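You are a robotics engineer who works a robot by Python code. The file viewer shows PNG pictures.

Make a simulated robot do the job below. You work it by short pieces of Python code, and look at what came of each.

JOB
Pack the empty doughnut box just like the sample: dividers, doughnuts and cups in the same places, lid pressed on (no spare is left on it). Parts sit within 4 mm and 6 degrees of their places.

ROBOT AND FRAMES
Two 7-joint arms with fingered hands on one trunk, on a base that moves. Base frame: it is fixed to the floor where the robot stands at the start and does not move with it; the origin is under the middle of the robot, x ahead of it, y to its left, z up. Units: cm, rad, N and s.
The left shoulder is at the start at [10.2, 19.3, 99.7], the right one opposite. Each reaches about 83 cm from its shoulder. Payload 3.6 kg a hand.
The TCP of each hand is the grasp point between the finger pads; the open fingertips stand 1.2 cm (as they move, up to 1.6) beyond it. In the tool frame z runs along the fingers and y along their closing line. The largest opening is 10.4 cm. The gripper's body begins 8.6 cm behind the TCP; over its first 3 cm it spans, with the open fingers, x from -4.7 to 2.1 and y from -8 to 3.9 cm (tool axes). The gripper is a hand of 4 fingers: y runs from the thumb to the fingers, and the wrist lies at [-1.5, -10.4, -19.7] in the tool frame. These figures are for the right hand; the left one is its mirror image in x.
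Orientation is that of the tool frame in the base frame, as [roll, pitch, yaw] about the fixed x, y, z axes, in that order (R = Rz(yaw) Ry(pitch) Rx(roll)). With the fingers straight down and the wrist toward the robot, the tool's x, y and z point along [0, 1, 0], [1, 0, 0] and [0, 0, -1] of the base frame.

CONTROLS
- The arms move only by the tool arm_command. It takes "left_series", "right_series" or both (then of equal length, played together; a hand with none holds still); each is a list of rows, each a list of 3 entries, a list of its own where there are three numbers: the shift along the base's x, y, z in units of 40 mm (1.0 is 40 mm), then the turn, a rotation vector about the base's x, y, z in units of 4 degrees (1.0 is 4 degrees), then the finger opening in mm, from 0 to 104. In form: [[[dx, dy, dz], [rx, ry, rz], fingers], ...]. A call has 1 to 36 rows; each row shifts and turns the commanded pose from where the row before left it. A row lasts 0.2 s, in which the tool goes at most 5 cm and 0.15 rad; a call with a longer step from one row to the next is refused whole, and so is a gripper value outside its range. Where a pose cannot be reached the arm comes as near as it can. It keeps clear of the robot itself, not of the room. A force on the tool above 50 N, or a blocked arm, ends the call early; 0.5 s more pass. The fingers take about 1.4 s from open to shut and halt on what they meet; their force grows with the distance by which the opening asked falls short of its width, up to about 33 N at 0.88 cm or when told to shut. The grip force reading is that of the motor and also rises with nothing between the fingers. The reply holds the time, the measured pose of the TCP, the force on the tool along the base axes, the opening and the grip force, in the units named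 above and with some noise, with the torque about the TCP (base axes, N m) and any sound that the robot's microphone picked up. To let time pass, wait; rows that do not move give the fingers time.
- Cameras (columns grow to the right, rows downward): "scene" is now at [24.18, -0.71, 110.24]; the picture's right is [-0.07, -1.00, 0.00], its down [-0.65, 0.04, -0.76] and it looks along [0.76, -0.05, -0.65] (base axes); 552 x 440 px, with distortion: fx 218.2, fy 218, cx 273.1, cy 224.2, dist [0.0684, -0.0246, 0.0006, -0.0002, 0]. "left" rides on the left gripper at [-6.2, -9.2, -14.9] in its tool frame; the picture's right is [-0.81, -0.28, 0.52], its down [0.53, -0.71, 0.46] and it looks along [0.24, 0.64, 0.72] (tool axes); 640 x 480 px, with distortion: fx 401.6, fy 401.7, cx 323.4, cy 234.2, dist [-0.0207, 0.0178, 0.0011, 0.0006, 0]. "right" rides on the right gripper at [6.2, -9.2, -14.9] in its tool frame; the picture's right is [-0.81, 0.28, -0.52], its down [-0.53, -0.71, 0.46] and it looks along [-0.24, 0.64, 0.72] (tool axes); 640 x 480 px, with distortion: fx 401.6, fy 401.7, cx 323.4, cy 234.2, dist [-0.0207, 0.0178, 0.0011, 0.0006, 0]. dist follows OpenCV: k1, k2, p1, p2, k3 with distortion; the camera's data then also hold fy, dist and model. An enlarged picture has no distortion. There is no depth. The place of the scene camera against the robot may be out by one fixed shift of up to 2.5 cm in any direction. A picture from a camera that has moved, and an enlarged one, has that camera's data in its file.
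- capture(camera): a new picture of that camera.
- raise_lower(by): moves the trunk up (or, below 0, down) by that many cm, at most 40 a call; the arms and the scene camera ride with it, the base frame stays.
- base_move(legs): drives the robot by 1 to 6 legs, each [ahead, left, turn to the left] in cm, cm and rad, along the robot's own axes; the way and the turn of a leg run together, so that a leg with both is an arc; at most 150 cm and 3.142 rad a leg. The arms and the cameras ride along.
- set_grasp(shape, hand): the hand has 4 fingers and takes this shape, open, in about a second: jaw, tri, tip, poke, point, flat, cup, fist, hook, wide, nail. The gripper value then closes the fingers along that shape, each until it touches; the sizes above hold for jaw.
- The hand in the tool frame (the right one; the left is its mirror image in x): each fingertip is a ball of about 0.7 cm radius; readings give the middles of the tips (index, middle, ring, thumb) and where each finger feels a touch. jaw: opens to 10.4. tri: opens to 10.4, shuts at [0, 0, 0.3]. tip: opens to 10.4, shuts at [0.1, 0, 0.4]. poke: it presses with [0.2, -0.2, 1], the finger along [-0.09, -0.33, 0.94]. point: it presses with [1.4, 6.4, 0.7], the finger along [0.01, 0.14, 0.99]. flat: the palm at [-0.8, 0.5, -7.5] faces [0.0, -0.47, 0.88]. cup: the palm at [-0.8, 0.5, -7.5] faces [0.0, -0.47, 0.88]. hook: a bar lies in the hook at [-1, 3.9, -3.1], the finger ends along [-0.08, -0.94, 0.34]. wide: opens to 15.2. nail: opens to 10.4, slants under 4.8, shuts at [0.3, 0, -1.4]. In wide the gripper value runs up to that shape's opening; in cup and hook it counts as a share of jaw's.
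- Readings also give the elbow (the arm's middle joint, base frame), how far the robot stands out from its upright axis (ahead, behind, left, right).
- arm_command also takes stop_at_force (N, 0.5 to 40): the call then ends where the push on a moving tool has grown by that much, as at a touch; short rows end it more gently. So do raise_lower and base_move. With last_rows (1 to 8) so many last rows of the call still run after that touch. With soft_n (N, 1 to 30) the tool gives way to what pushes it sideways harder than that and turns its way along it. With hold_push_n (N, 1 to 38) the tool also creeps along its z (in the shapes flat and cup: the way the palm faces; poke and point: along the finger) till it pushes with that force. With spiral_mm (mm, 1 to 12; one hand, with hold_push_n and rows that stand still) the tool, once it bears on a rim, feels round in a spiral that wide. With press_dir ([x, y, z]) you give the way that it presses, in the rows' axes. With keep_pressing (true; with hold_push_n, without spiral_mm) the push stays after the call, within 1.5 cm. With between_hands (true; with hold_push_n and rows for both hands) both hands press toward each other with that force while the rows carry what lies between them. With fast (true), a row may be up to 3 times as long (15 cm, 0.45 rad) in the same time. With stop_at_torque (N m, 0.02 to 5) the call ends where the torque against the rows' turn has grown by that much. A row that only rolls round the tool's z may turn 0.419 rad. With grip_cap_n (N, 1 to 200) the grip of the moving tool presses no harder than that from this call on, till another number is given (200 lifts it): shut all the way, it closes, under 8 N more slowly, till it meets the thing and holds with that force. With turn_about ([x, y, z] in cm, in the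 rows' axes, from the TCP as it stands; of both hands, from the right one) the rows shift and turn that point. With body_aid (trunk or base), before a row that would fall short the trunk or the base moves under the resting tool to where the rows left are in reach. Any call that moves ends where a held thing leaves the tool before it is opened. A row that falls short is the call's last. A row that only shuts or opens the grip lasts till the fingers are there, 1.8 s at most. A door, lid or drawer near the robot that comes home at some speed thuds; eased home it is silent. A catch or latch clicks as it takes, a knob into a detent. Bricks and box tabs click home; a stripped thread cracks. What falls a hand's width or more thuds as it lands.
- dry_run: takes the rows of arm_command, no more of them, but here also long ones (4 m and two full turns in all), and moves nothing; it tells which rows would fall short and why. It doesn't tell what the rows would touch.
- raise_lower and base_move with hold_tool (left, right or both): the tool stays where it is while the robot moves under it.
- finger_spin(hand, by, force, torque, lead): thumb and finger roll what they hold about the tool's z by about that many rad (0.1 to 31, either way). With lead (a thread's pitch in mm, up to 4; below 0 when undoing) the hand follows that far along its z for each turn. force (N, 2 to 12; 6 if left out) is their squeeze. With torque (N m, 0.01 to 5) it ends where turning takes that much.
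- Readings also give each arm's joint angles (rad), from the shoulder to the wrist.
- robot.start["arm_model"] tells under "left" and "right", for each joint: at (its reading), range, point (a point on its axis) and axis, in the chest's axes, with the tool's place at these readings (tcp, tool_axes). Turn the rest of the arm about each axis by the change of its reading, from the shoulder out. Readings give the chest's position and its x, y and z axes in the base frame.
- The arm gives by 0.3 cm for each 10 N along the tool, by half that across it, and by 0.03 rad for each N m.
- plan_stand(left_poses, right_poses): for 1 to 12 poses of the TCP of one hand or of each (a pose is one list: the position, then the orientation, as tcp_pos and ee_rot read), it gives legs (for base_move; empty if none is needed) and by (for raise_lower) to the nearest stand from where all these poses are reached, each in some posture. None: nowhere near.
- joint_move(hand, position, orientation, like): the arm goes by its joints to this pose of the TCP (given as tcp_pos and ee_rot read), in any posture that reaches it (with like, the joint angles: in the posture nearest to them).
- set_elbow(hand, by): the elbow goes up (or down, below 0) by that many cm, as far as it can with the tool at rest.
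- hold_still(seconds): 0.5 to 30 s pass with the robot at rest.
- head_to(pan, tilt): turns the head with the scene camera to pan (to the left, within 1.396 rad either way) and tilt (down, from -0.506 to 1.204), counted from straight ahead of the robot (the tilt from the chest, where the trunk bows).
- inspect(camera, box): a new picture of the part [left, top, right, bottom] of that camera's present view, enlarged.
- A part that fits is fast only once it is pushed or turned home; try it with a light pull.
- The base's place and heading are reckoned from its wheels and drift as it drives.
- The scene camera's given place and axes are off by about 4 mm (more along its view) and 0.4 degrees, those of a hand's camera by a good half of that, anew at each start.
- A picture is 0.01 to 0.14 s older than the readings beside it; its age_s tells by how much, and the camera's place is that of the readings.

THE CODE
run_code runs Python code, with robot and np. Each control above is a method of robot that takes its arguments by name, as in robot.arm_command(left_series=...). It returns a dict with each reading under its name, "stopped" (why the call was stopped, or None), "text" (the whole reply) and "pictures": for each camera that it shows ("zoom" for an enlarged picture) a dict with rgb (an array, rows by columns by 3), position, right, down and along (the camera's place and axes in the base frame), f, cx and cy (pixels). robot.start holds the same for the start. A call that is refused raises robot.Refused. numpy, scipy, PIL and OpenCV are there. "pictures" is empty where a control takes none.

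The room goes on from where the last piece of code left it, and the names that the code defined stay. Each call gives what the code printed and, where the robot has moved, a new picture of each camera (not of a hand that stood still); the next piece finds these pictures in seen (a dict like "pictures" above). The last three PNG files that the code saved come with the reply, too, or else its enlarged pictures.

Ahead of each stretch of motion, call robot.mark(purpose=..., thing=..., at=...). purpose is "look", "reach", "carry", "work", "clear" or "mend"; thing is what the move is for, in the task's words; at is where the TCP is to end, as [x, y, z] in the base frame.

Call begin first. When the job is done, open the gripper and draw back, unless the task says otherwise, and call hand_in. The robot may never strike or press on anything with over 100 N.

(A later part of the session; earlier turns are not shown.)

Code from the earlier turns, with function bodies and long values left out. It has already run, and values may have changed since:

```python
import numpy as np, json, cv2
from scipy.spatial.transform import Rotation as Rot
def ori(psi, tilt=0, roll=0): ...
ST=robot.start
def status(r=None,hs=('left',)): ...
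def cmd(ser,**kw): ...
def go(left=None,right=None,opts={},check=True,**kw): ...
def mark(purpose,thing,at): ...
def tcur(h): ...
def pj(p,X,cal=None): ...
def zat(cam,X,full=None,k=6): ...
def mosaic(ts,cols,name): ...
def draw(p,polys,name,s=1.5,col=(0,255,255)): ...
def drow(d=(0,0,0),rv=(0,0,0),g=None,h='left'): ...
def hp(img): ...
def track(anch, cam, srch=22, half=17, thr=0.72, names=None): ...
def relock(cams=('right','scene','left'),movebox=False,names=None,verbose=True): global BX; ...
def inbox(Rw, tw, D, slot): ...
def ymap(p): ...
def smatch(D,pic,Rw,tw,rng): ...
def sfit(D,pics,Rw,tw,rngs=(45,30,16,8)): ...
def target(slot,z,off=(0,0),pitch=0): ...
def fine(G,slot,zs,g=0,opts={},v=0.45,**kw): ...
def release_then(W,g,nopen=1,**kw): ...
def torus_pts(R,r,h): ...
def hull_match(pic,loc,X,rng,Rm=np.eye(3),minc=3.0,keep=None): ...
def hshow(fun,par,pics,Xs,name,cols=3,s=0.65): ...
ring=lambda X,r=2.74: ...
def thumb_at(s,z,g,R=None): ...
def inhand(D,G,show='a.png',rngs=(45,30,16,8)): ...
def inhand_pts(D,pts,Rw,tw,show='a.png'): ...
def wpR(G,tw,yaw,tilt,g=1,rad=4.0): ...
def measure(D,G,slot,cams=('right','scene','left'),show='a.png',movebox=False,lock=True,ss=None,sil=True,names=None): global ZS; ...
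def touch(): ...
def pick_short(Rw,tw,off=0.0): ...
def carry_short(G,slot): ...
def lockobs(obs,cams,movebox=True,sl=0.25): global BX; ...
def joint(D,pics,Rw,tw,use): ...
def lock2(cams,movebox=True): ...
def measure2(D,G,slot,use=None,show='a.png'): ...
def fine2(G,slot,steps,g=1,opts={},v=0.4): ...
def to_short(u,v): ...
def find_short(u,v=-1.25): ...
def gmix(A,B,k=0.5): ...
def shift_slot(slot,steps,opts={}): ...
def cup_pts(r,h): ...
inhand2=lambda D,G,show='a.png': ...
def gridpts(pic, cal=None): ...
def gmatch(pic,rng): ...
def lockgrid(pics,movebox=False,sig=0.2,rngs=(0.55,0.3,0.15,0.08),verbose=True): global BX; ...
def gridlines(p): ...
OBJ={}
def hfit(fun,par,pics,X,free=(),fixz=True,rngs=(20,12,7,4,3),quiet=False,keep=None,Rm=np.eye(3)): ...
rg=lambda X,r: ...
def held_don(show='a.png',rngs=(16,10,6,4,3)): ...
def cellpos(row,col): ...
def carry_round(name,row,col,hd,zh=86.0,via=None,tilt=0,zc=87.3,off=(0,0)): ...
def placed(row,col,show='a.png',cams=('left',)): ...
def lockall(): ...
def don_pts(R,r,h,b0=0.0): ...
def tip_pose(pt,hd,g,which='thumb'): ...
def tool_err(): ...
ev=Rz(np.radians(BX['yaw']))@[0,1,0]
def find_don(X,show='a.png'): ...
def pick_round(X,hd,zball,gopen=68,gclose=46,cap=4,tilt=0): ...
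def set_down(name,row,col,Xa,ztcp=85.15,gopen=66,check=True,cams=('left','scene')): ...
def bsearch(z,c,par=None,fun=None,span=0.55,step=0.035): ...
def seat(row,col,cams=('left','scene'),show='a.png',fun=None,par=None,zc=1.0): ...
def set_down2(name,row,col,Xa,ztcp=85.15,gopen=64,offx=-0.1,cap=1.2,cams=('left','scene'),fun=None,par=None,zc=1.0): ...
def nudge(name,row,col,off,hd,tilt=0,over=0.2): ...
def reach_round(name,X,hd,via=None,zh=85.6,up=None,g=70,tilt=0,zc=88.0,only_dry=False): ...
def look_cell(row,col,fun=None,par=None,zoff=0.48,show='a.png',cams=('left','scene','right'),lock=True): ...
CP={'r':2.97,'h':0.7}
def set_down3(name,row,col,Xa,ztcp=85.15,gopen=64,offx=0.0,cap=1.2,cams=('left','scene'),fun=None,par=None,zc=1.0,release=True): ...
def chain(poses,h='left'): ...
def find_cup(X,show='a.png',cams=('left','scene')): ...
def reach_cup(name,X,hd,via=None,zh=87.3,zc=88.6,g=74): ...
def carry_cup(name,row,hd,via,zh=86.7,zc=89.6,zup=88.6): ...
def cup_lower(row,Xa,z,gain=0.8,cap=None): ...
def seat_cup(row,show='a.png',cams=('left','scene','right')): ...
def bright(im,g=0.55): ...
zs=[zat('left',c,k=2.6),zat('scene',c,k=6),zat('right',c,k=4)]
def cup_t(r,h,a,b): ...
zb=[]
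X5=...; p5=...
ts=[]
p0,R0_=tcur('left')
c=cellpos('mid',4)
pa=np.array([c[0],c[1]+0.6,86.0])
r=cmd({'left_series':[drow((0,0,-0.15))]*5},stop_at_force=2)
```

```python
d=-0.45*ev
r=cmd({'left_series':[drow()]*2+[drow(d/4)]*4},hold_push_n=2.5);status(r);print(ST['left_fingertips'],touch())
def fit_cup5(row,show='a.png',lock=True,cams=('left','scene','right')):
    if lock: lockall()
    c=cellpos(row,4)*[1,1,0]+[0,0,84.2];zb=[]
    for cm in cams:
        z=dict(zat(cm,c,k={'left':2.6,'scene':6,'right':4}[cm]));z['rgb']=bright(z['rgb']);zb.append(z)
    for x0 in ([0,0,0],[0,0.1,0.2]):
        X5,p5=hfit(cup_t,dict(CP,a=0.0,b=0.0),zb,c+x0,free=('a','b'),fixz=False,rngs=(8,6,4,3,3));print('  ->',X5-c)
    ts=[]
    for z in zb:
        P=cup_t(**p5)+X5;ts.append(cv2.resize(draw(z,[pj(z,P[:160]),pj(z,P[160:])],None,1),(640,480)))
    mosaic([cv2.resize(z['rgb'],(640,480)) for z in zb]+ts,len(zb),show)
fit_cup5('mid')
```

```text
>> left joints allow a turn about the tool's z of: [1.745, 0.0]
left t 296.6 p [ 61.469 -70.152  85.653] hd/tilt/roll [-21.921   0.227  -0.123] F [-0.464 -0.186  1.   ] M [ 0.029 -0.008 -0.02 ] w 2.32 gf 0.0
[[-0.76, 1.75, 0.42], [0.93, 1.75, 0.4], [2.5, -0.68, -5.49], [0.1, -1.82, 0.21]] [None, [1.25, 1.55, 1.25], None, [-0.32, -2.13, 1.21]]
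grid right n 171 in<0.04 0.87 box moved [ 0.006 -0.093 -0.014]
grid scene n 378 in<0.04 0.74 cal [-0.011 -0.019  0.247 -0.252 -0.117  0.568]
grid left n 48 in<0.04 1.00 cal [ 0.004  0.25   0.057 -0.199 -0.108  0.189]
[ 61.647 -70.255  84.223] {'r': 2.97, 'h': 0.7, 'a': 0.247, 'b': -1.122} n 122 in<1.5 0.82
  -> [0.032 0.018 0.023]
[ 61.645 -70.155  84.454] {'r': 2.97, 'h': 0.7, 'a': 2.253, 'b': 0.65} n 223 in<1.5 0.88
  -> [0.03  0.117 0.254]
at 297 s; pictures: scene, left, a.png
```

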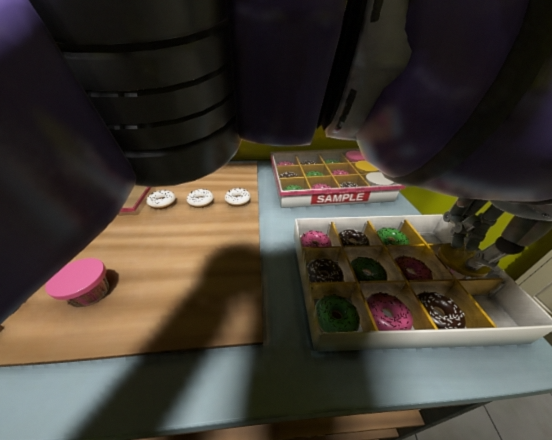

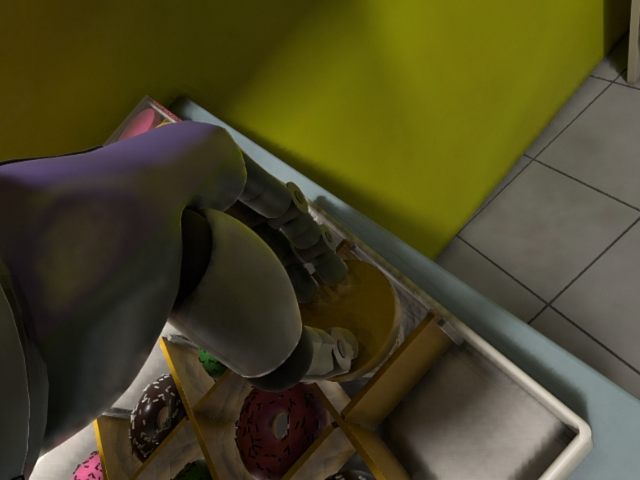

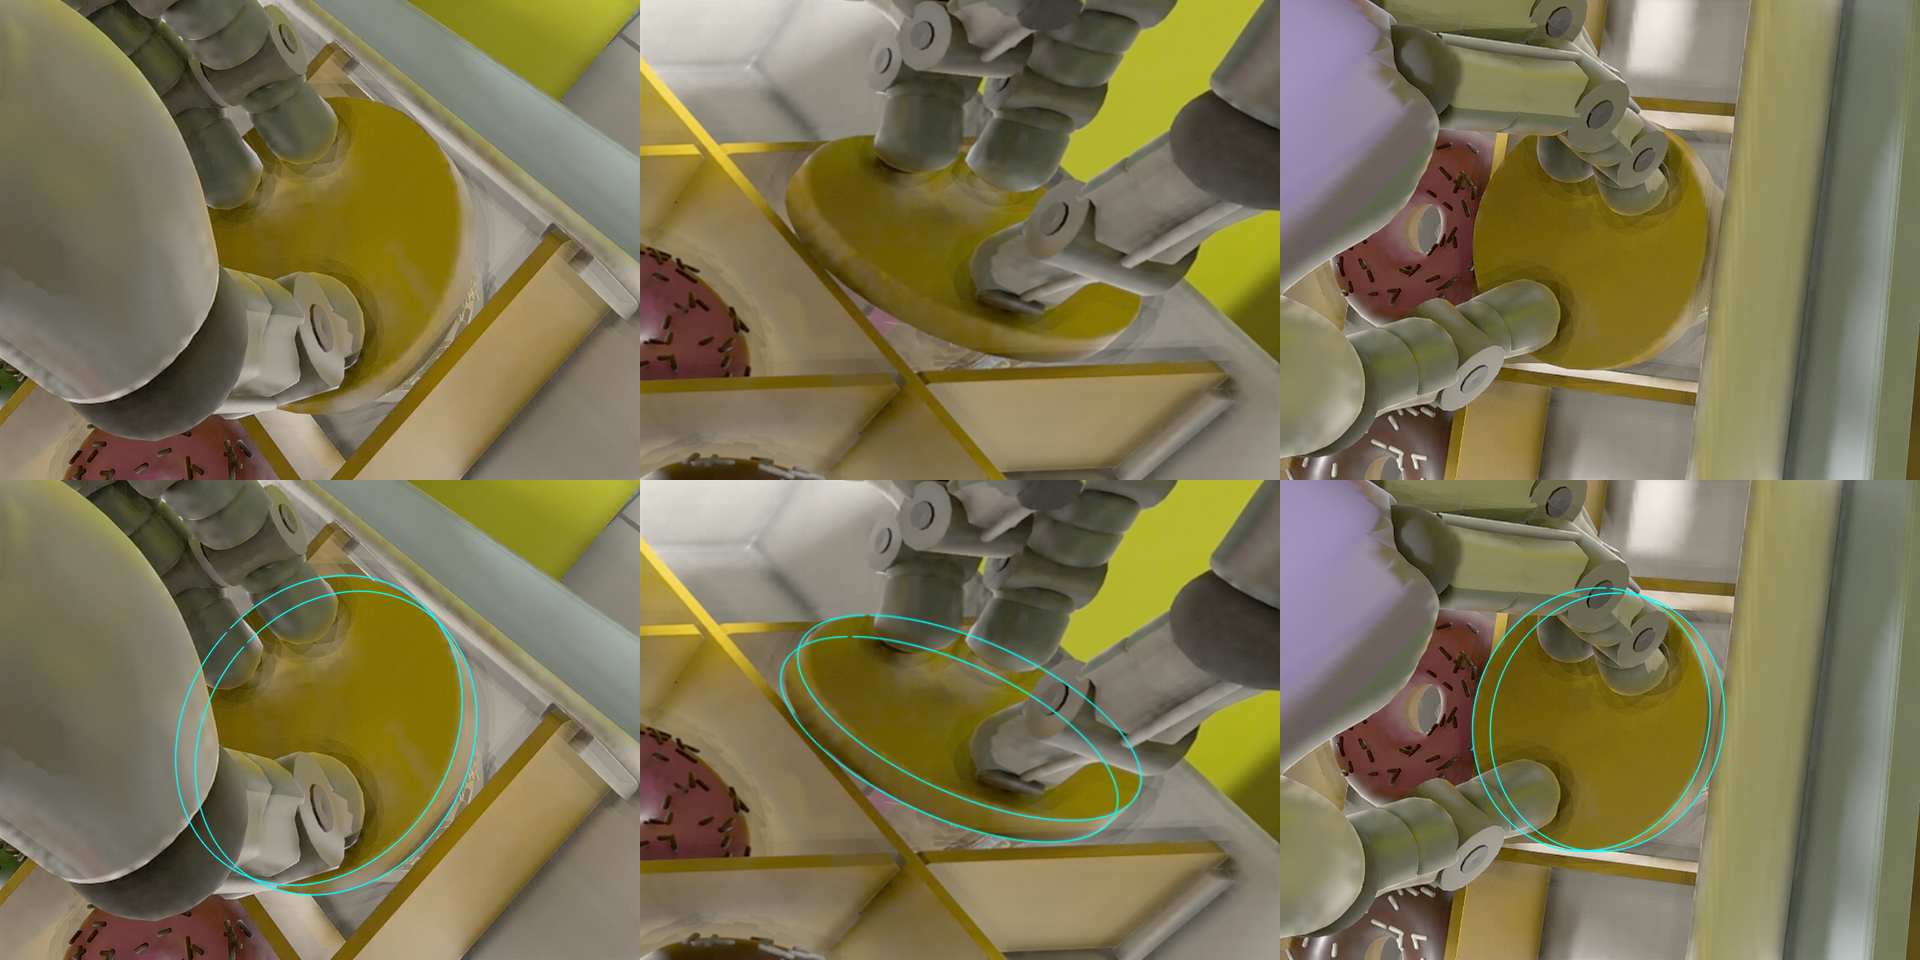

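```python
d=-0.4*ev
r=cmd({'left_series':[drow(d/4)]*4},hold_push_n=2.5);status(r);print(ST['left_fingertips'],touch())
fit_cup5('mid')
```

```text
>> left joints allow a turn about the tool's z of: [1.745, 0.0]
left t 297.9 p [ 61.457 -70.565  85.619] hd/tilt/roll [-21.941   0.214  -0.236] F [0.104 0.386 1.6  ] M [0.032 0.002 0.   ] w 2.35 gf 0.1
[[-0.76, 1.75, 0.42], [0.93, 1.75, 0.4], [2.5, -0.68, -5.49], [-0.05, -1.9, 0.11]] [[-0.89, 1.94, 1.18], None, None, None]
grid right n 157 in<0.04 0.99 box moved [-0.003  0.046  0.005]
grid scene n 389 in<0.04 1.00 cal [-0.034 -0.01   0.263 -0.259 -0.093  0.574]
grid left n 34 in<0.04 1.00 cal [ 0.067  0.225  0.078 -0.209 -0.13   0.194]
[ 61.631 -70.255  84.307] {'r': 2.97, 'h': 0.7, 'a': 0.854, 'b': 0.741} n 227 in<1.5 0.91
  -> [ 0.019 -0.03   0.107]
[ 61.603 -70.238  84.385] {'r': 2.97, 'h': 0.7, 'a': 0.889, 'b': -0.848} n 197 in<1.5 0.9
  -> [-0.009 -0.012  0.185]
at 298 s; pictures: scene, left, a.png
```

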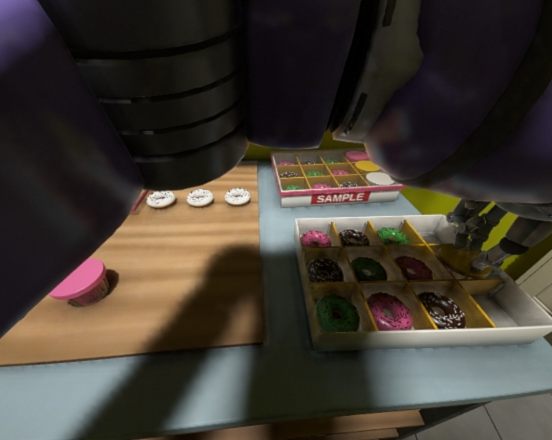

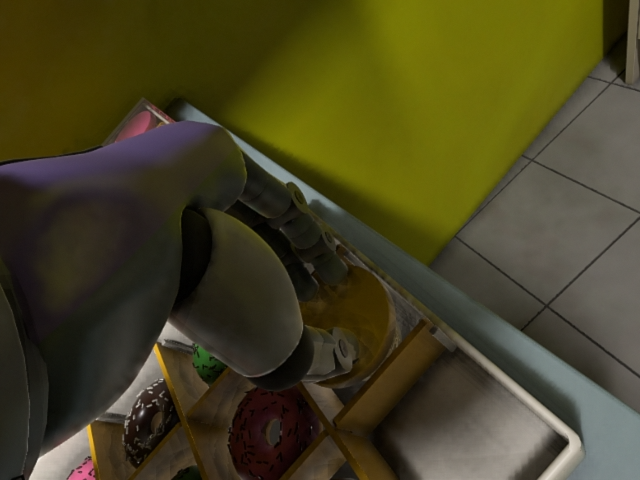

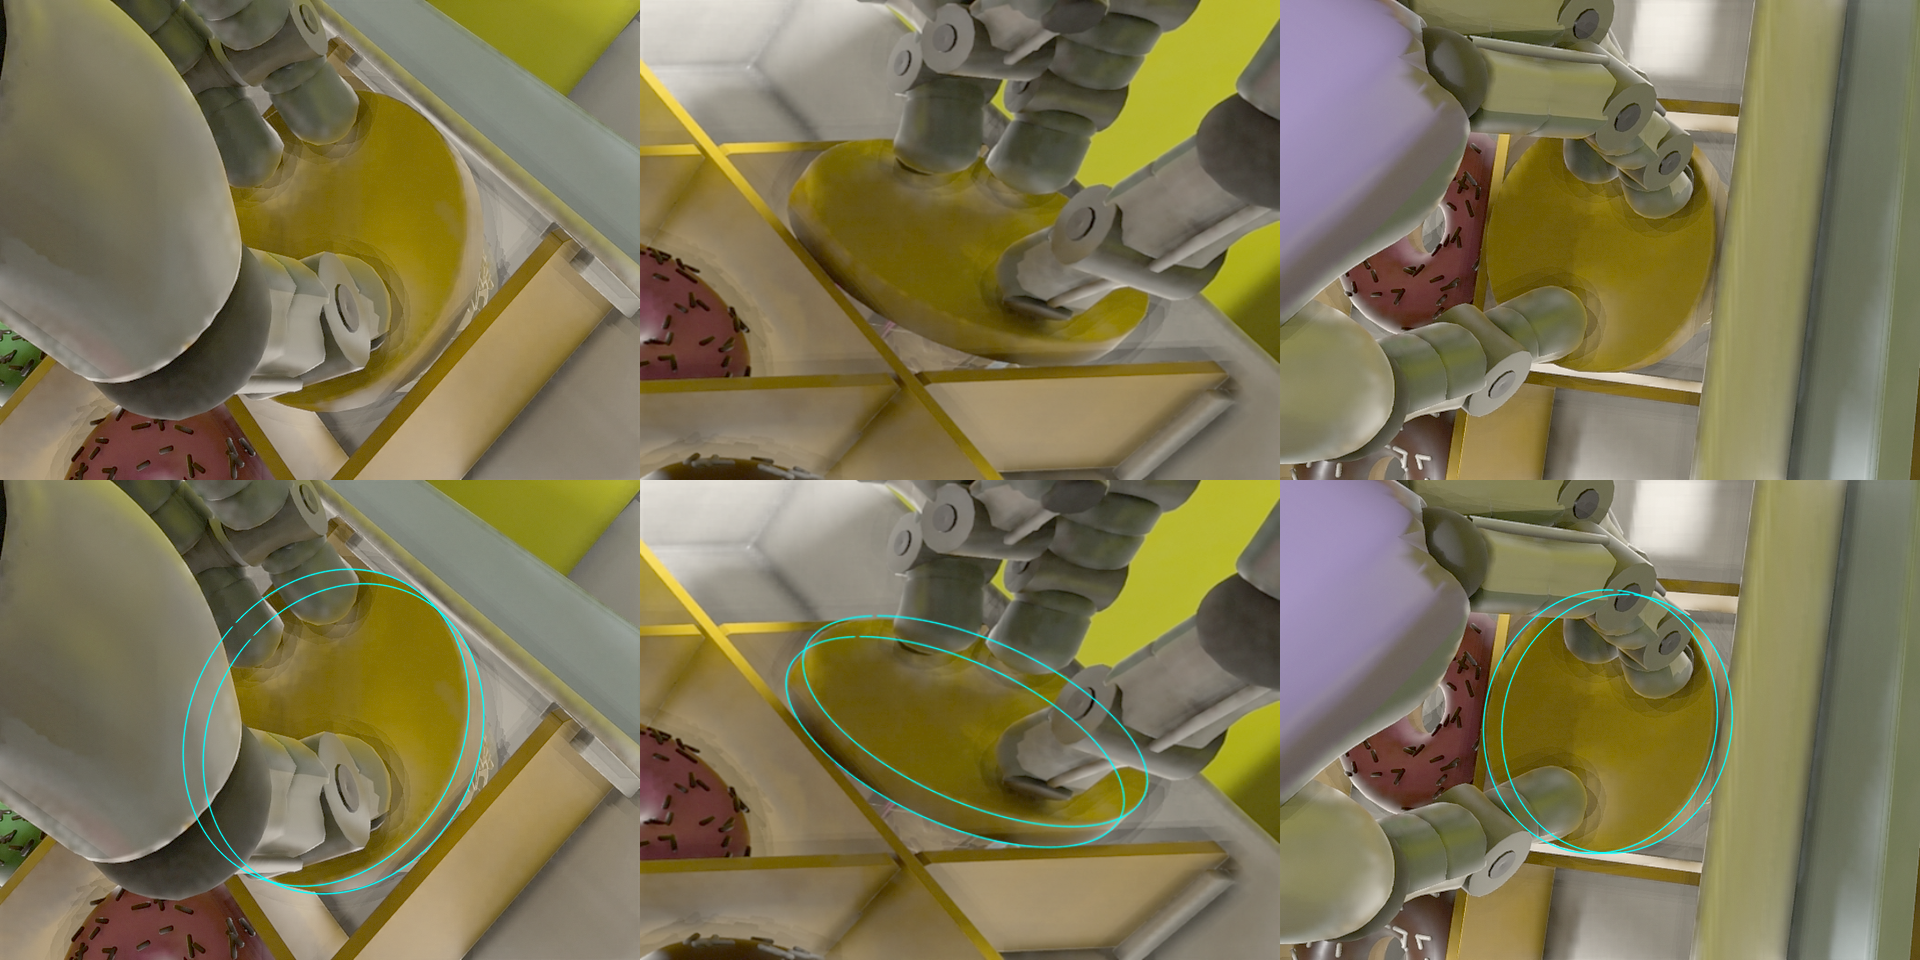

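```python
cp=OBJ['cupP'];cf=cellpos('far',4)
print(chain([([61.5,-70.5,88],ori(-22)),([68,-44,88.6],ori(-65)),([cp[0],cp[1],87.3],ori(-90)),([cp[0],cp[1],84.7],ori(-90)),([cp[0],cp[1],88.6],ori(-90)),([cf[0],cf[1],89.6],ori(-91)),([cf[0],cf[1],85.4],ori(-91))]))
reach_cup('pink cup',cp,-90,via=[([67,-46,88.6],ori(-65))])
Xl,Xf=find_cup(cp)
fit_cup5('mid','b.png',cams=('scene','right'),lock=False)
```

```text
every row is in reach
>> left joints allow a turn about the tool's z of: [2.443, -1.571]
left t 302.1 p [ 61.883 -17.826  87.117] hd/tilt/roll [-90.198  -0.012  -0.107] F [-0.966  0.259 -0.5  ] M [ 0.026 -0.017  0.   ] w 7.65 gf 0.1
[ 61.927 -18.023  84.7  ] {'r': 2.97, 'h': 0.7} n 30 in<1.5 0.97
[ 61.911 -17.989  84.787] {'r': 2.97, 'h': 0.7} n 40 in<1.5 0.98
[ 61.617 -70.27   84.348] {'r': 2.97, 'h': 0.7, 'a': -0.533, 'b': 0.678} n 196 in<1.5 0.9
  -> [ 0.004 -0.044  0.148]
[ 61.617 -70.274  84.352] {'r': 2.97, 'h': 0.7, 'a': -0.436, 'b': 0.464} n 199 in<1.5 0.91
  -> [ 0.004 -0.048  0.152]
at 302 s; pictures: scene, left, a.png, b.png
```

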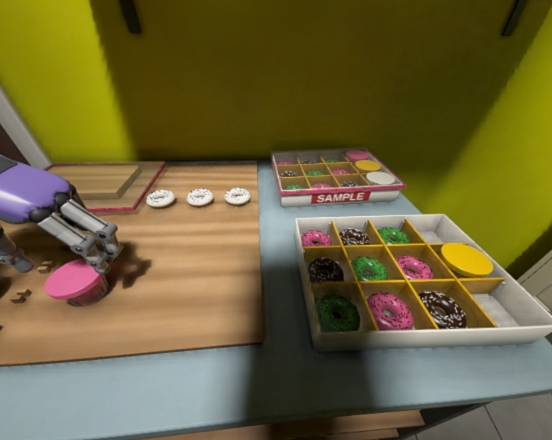

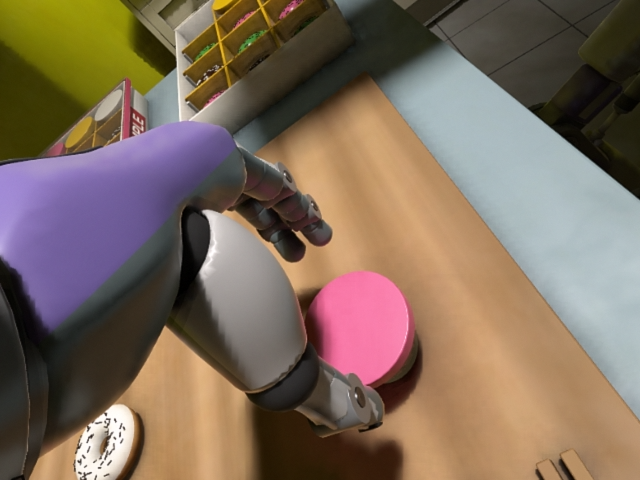

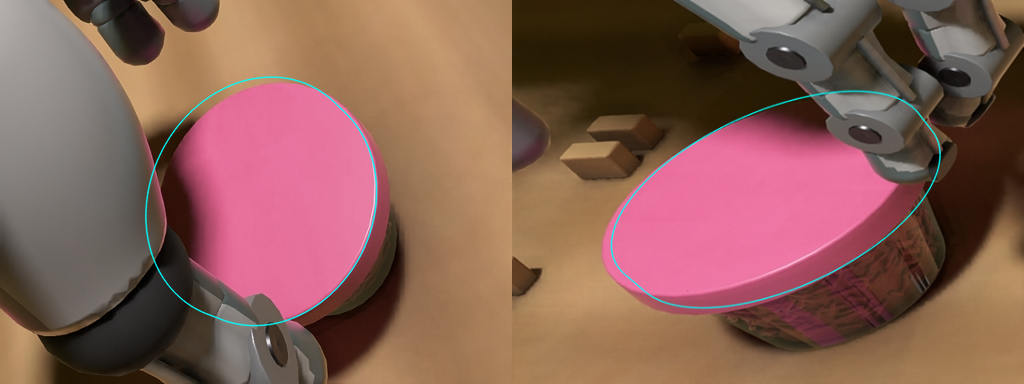

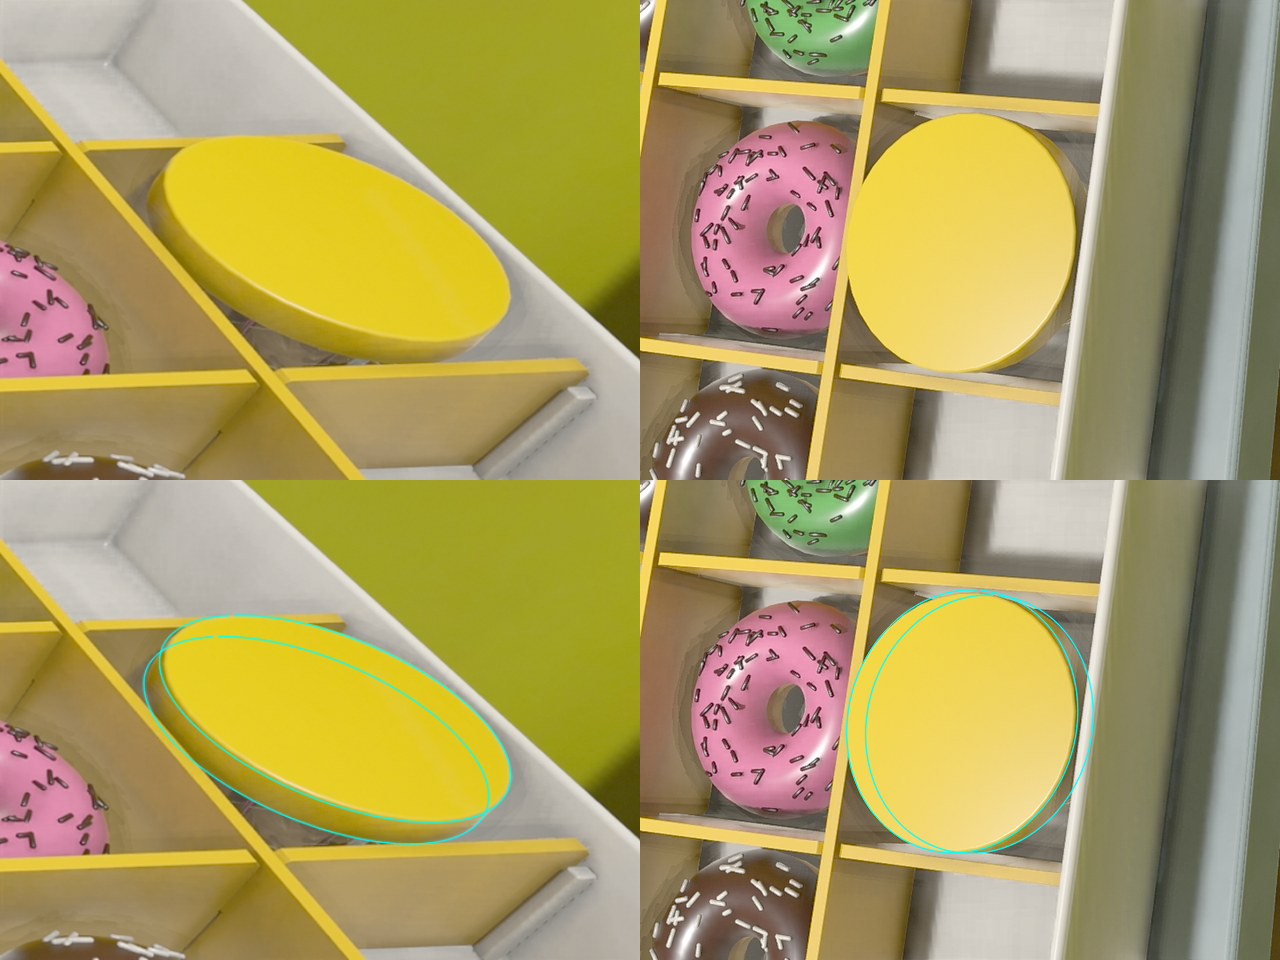

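```python
def cup_bs(cam,X,k,span=0.6):
    z=zat(cam,X,k=k);Y=bsearch(z,np.array(X,float),CP,cup_pts,span=span,step=0.03);return z,Y
X0=np.array([cp[0],cp[1],84.75]);zl,Yl=cup_bs('left',X0,2.6);zs_,Ys=cup_bs('scene',X0,5);print(Yl,Ys)
ts=[]
for z,Y in ((zl,Yl),(zs_,Ys)):
    P=cup_pts(**CP)+Y;ts.append(cv2.resize(draw(z,[pj(z,P[:160]),pj(z,P[160:])],None,1),(640,480)))
mosaic(ts,2,'a.png')
```

```text
[ 61.716 -17.691  84.75 ] [ 61.746 -17.961  84.75 ]
at 302 s; pictures: a.png
```

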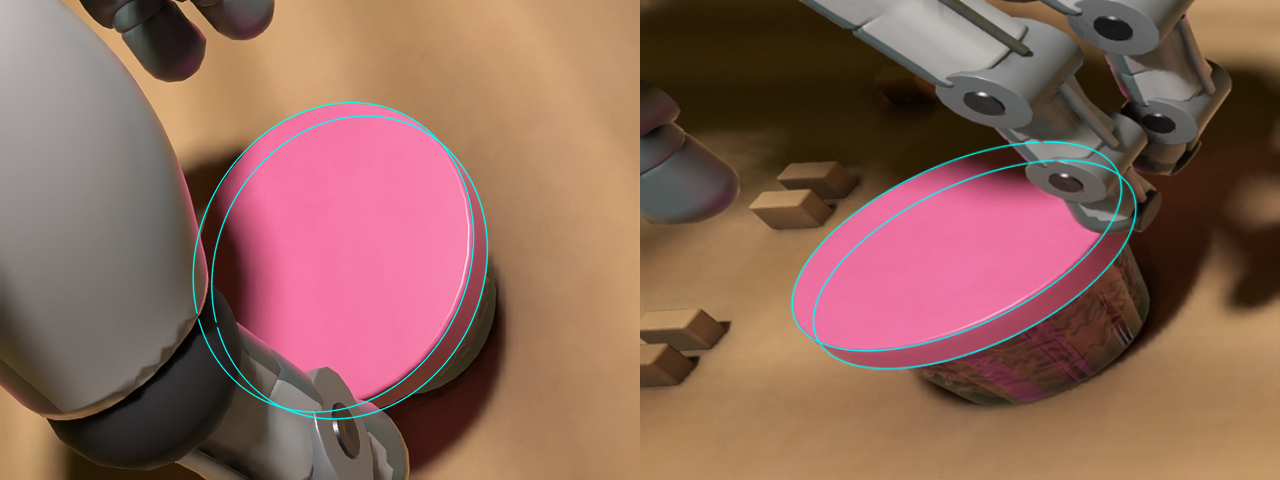

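```python
X=np.array([61.72,-17.78,84.75])
pick_round(X,-90,84.4,gopen=72,gclose=48,cap=5)
carry_cup('pink cup','far',-91.3,[],zh=86.7,zc=89.6,zup=89.2)
def look_cup(row,zoff=0.03,show='a.png',cams=('left','scene','right')):
    lockall();c=cellpos(row,4);p,R=tcur('left');X=p+R@np.array([0.03,0.03,zoff]);zs=[zat(cm,X,k={'left':2.6,'scene':6,'right':4}[cm]) for cm in cams];Ys=[]
    for z in zs:
        Y=bsearch(z,X,CP,cup_pts,span=0.36,step=0.02);Ys.append(Y);print(z['cam'],(Y-c)[:2],'in tool',R.T@(Y-p))
    ts=[]
    for z,Y in zip(zs,Ys):
        z=dict(z);z['rgb']=bright(z['rgb'],0.7);P=cup_pts(**CP)+Y;ts.append(cv2.resize(draw(z,[pj(z,P[:160]),pj(z,P[160:])],None,1),(600,450)))
    mosaic(ts,len(zs),show);print('tool',(p-c)[:2],p[2]);return Ys
Ys=look_cup('far')
```

```text
>> left joints allow a turn about the tool's z of: [2.618, -1.396]
left t 303.7 p [ 61.653 -17.821  84.882] hd/tilt/roll [-90.124  -0.173  -0.192] F [ 0.342  0.116 -0.4  ] M [ 0.005  0.019 -0.03 ] w 7.52 gf 0.0
>> left joints allow a turn about the tool's z of: [2.618, -1.396]
left t 305.0 p [ 61.657 -17.826  84.876] hd/tilt/roll [-90.117  -0.151  -0.184] F [ 0.193 -0.052  0.6  ] M [ 0.009 -0.044  0.02 ] w 5.27 gf 4.7
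[[-0.89, 3.21, 0.37], [0.93, 3.29, 0.33], [2.53, -0.68, -6.04], [-0.12, -3.6, 0.29]] [[-0.84, 2.79, 0.37], [0.81, 2.69, 0.35], None, [0.0, -3.0, 0.29]]
>> left joints allow a turn about the tool's z of: [0.0, -1.222]
left t 310.7 p [ 68.17  -70.559  86.881] hd/tilt/roll [-91.395   0.266   0.443] F [-0.193  0.052 -0.5  ] M [ 0.01  -0.003  0.02 ] w 5.26 gf 5.5
[[-0.89, 3.21, 0.37], [0.82, 3.21, 0.38], [2.43, -0.51, -6.34], [-0.12, -3.6, 0.29]] [[-0.85, 2.67, 0.37], [0.81, 2.7, 0.44], None, [0.02, -3.09, 0.34]]
grid right n 323 in<0.04 0.99 box moved [-0.004  0.02  -0.038]
grid scene n 307 in<0.04 0.98 cal [-0.036 -0.001  0.27  -0.265 -0.089  0.55 ]
grid left n 70 in<0.04 1.00 cal [ 0.065  0.257  0.106 -0.189 -0.127  0.222]
left [ 0.18  -0.062] in tool [ 0.106 -0.152  0.03 ]
scene [0.08  0.018] in tool [ 0.004 -0.229  0.029]
right [ 0.18  -0.202] in tool [ 0.109 -0.012  0.03 ]
tool [ 0.07  -0.211] 86.88101044133568
at 311 s; pictures: scene, left, a.png
```

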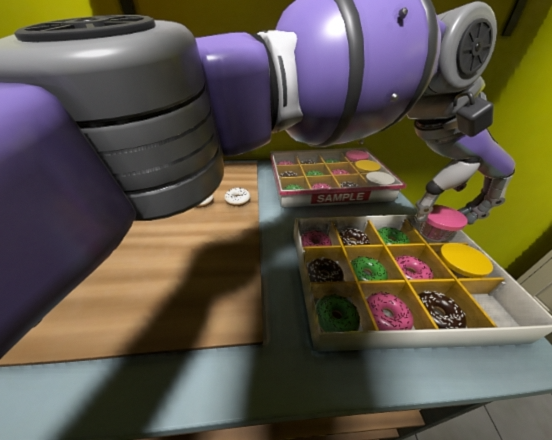

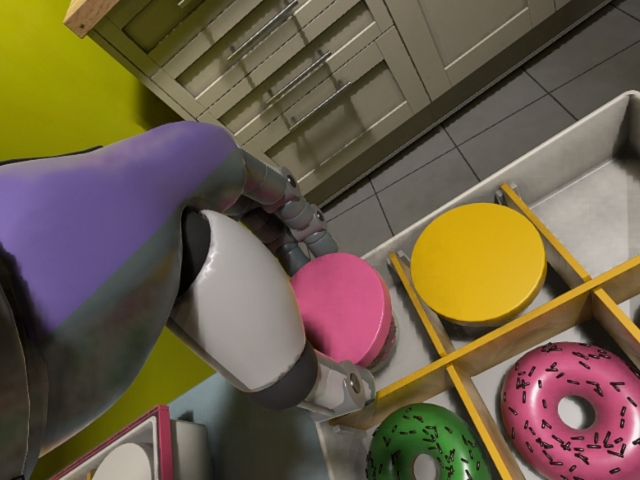

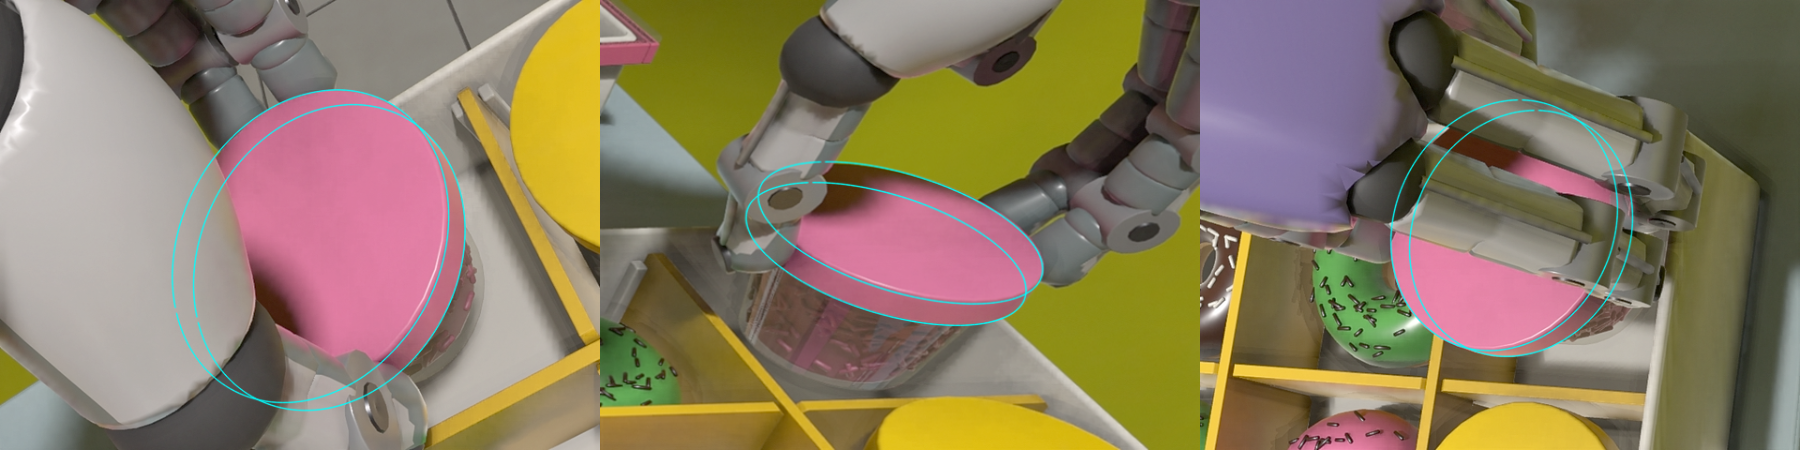

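```python
Xa=cellpos('far',4)+[0.17+0.07,-0.11,0]
cup_lower('far',Xa,85.8,gain=0.8,cap=1.3)
Ys=look_cup('far',zoff=0.1)
```

```text
>> left joints allow a turn about the tool's z of: [0.175, -1.222]
left t 312.0 p [ 67.883 -70.372  85.736] hd/tilt/roll [-91.276   0.336   0.382] F [ 0.071 -0.122 -0.1  ] M [ 0.015  0.017 -0.02 ] w 5.44 gf 1.9
[[-0.68, 2.56, 0.39], [0.8, 2.68, 0.39], None, [0.09, -3.12, 0.33]] [0.03, -0.03, -0.19]
grid right n 330 in<0.04 0.99 box moved [-0.001 -0.007 -0.005]
grid scene n 305 in<0.04 0.99 cal [-0.016 -0.004  0.272 -0.264 -0.088  0.544]
grid left n 83 in<0.04 1.00 cal [ 0.037  0.253  0.209 -0.198 -0.111  0.204]
left [-0.045  0.111] in tool [ 0.166 -0.133  0.1  ]
scene [-0.165  0.171] in tool [ 0.045 -0.19   0.099]
right [-0.045 -0.109] in tool [0.171 0.087 0.101]
tool [-0.215 -0.018] 85.73567477167302
at 312 s; pictures: scene, left, a.png
```

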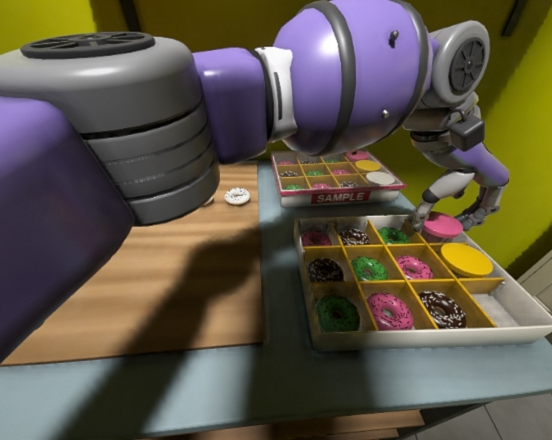

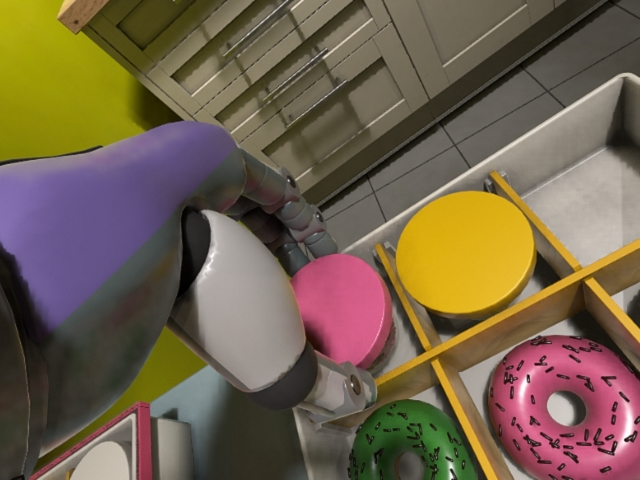

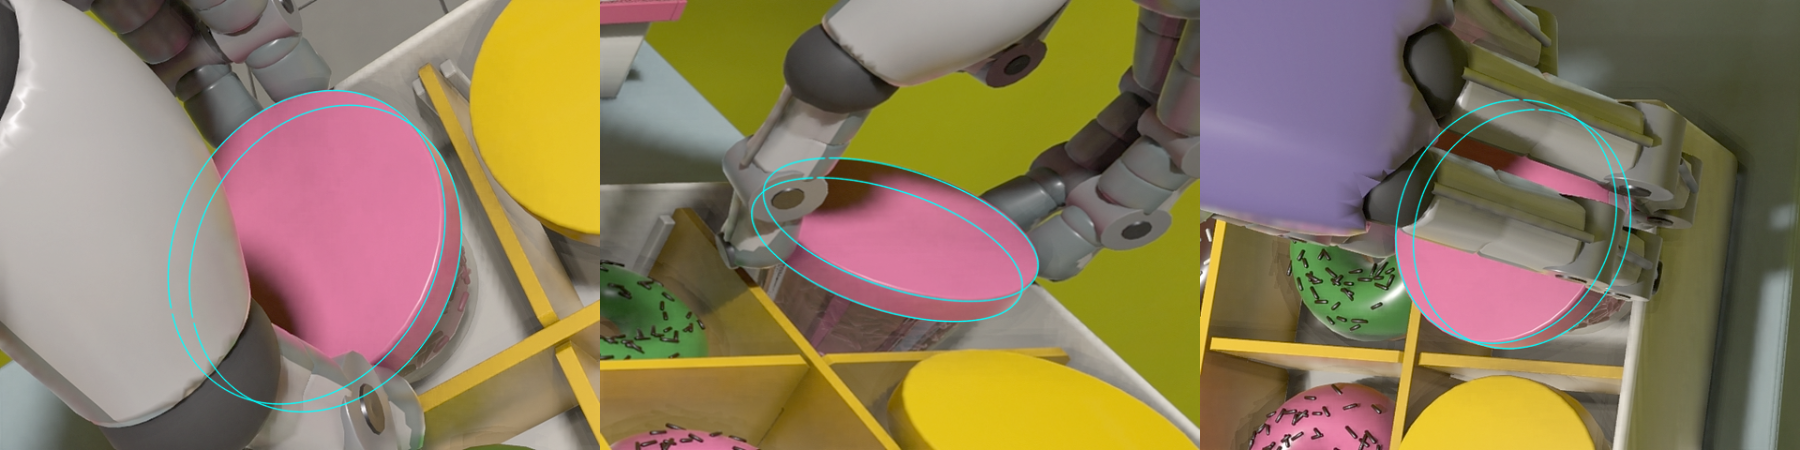

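```python
mark('clear','pink cup',tcur('left')[0])
r=cmd({'left_series':[drow(g=66)]});status(r);print(touch())
def bs3(zs,c,dzs=np.arange(-0.1,0.9,0.1),span=0.45):
    # per-camera search at several heights; the height where they agree
    best=None
    for dz in dzs:
        Ys=np.array([bsearch(z,c+[0,0,dz],CP,cup_pts,span=span,step=0.045) for z in zs]);s=np.linalg.norm(Ys-Ys.mean(0),axis=1).mean()
        if best is None or s<best[0]: best=(s,Ys.mean(0))
    return best
def fit_cup5(row,show='a.png',lock=True,cams=('left','scene','right')):
    if lock: lockall()
    c=cellpos(row,4)*[1,1,0]+[0,0,84.33];zb=[]
    for cm in cams:
        z=dict(zat(cm,c,k={'left':2.6,'scene':6,'right':4}[cm]));z['rgb']=bright(z['rgb'],0.7);zb.append(z)
    s,X0=bs3(zb,c);print('search',X0-c,s)
    X5,p5=hfit(cup_t,dict(CP,a=0.0,b=0.0),zb,X0,free=('a','b'),fixz=False,rngs=(6,4,3,3));print('  ->',X5-c)
    ts=[]
    for z in zb:
        P=cup_t(**p5)+X5;ts.append(cv2.resize(draw(z,[pj(z,P[:160]),pj(z,P[160:])],None,1),(640,480)))
    mosaic([cv2.resize(z['rgb'],(640,480)) for z in zb]+ts,len(zb),show)
fit_cup5('far')
```

```text
>> left joints allow a turn about the tool's z of: [0.175, -1.222]
left t 313.4 p [ 67.883 -70.408  85.772] hd/tilt/roll [-91.304   0.333   0.356] F [ 0.599 -0.471 -0.1  ] M [-0.028  0.049  0.   ] w 6.75 gf 0.1
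None
grid right n 334 in<0.04 0.99 box moved [ 0.008 -0.015  0.006]
grid scene n 305 in<0.04 0.99 cal [-0.005 -0.012  0.282 -0.268 -0.075  0.543]
grid left n 69 in<0.04 1.00 cal [ 0.002  0.27   0.233 -0.199 -0.103  0.187]
search [0.18 0.09 0.  ] 0.0
[ 68.291 -70.256  84.343] {'r': 2.97, 'h': 0.7, 'a': 0.048, 'b': -0.602} n 229 in<1.5 0.92
  -> [0.185 0.114 0.013]
at 313 s; pictures: scene, left, a.png
```

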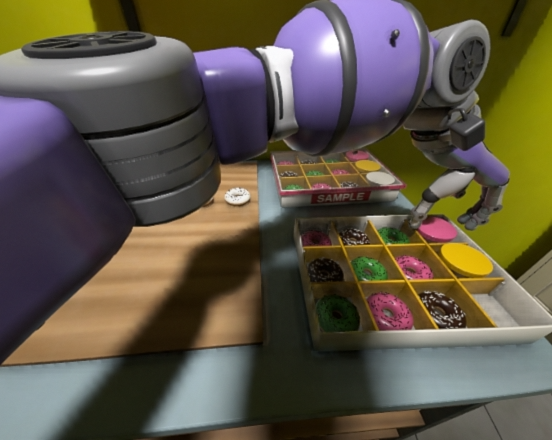

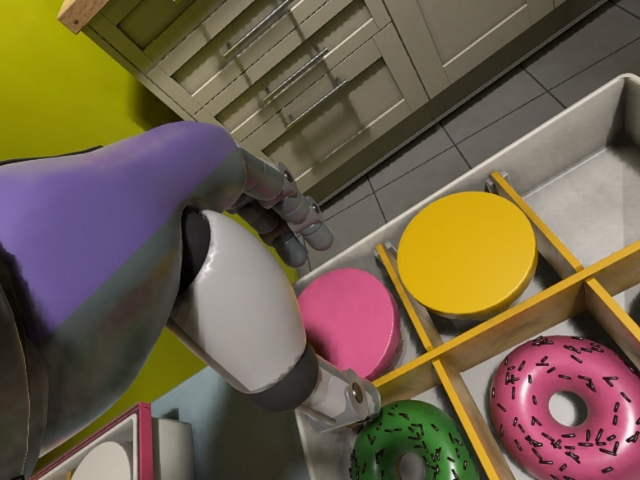

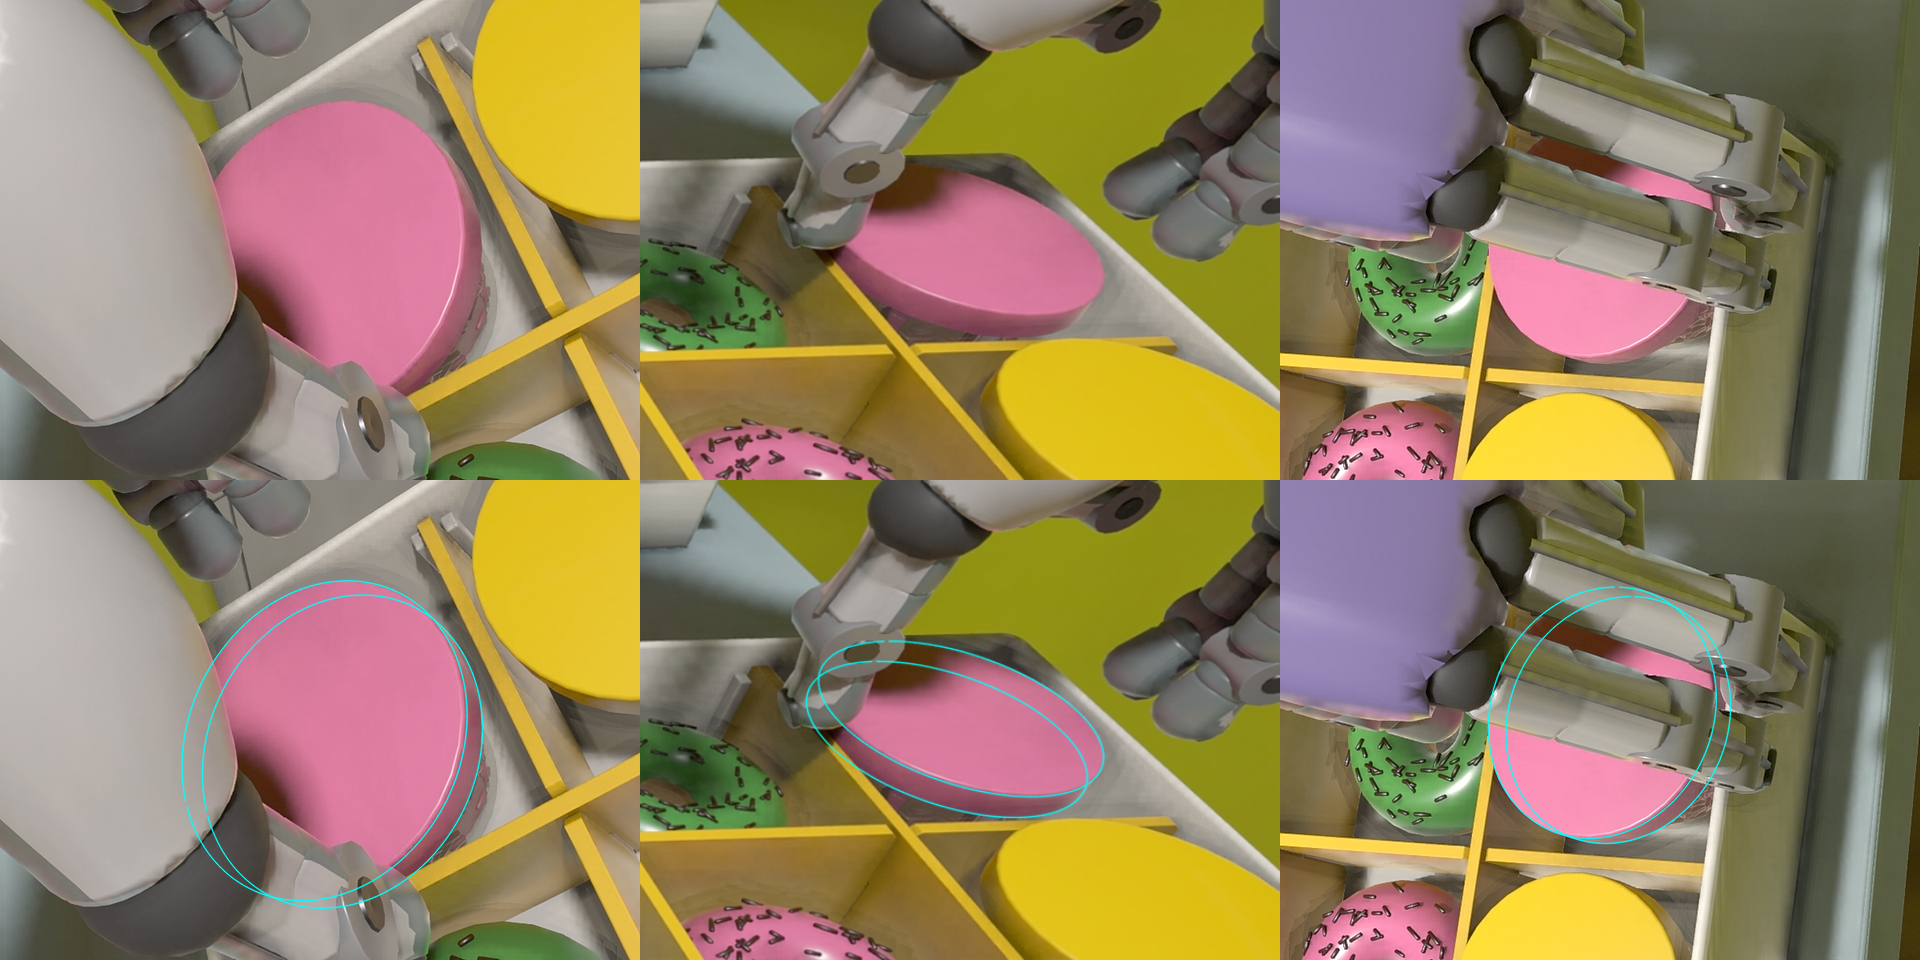

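```python
cw=OBJ['cupW'];cn=cellpos('near',4)
print(chain([([68,-70,88.2],ori(-91)),([cw[0],cw[1],87.3],ori(-90)),([cw[0],cw[1],84.7],ori(-90)),([cw[0],cw[1],89.2],ori(-90)),([63,-35,89.6],ori(-90)),([cn[0],cn[1],89.6],ori(-91)),([cn[0],cn[1],85.4],ori(-91))]))
reach_cup('white cup',cw,-90,zc=88.4)
X0=np.array([cw[0],cw[1],84.75]);zl,Yl=cup_bs('left',X0,2.6);print(Yl)
P=cup_pts(**CP)+Yl;mosaic([draw(zl,[pj(zl,P[:160]),pj(zl,P[160:])],None,1)],1,'a.png')
```

```text
every row is in reach
>> left joints allow a turn about the tool's z of: [1.92, -2.618]
left t 318.6 p [61.543 -4.199 87.006] hd/tilt/roll [-90.066  -0.173   0.127] F [ 0.605 -0.059 -0.6  ] M [0.017 0.026 0.   ] w 7.51 gf 0.1
[61.39  -4.104 84.75 ]
at 319 s; pictures: scene, left, a.png
```

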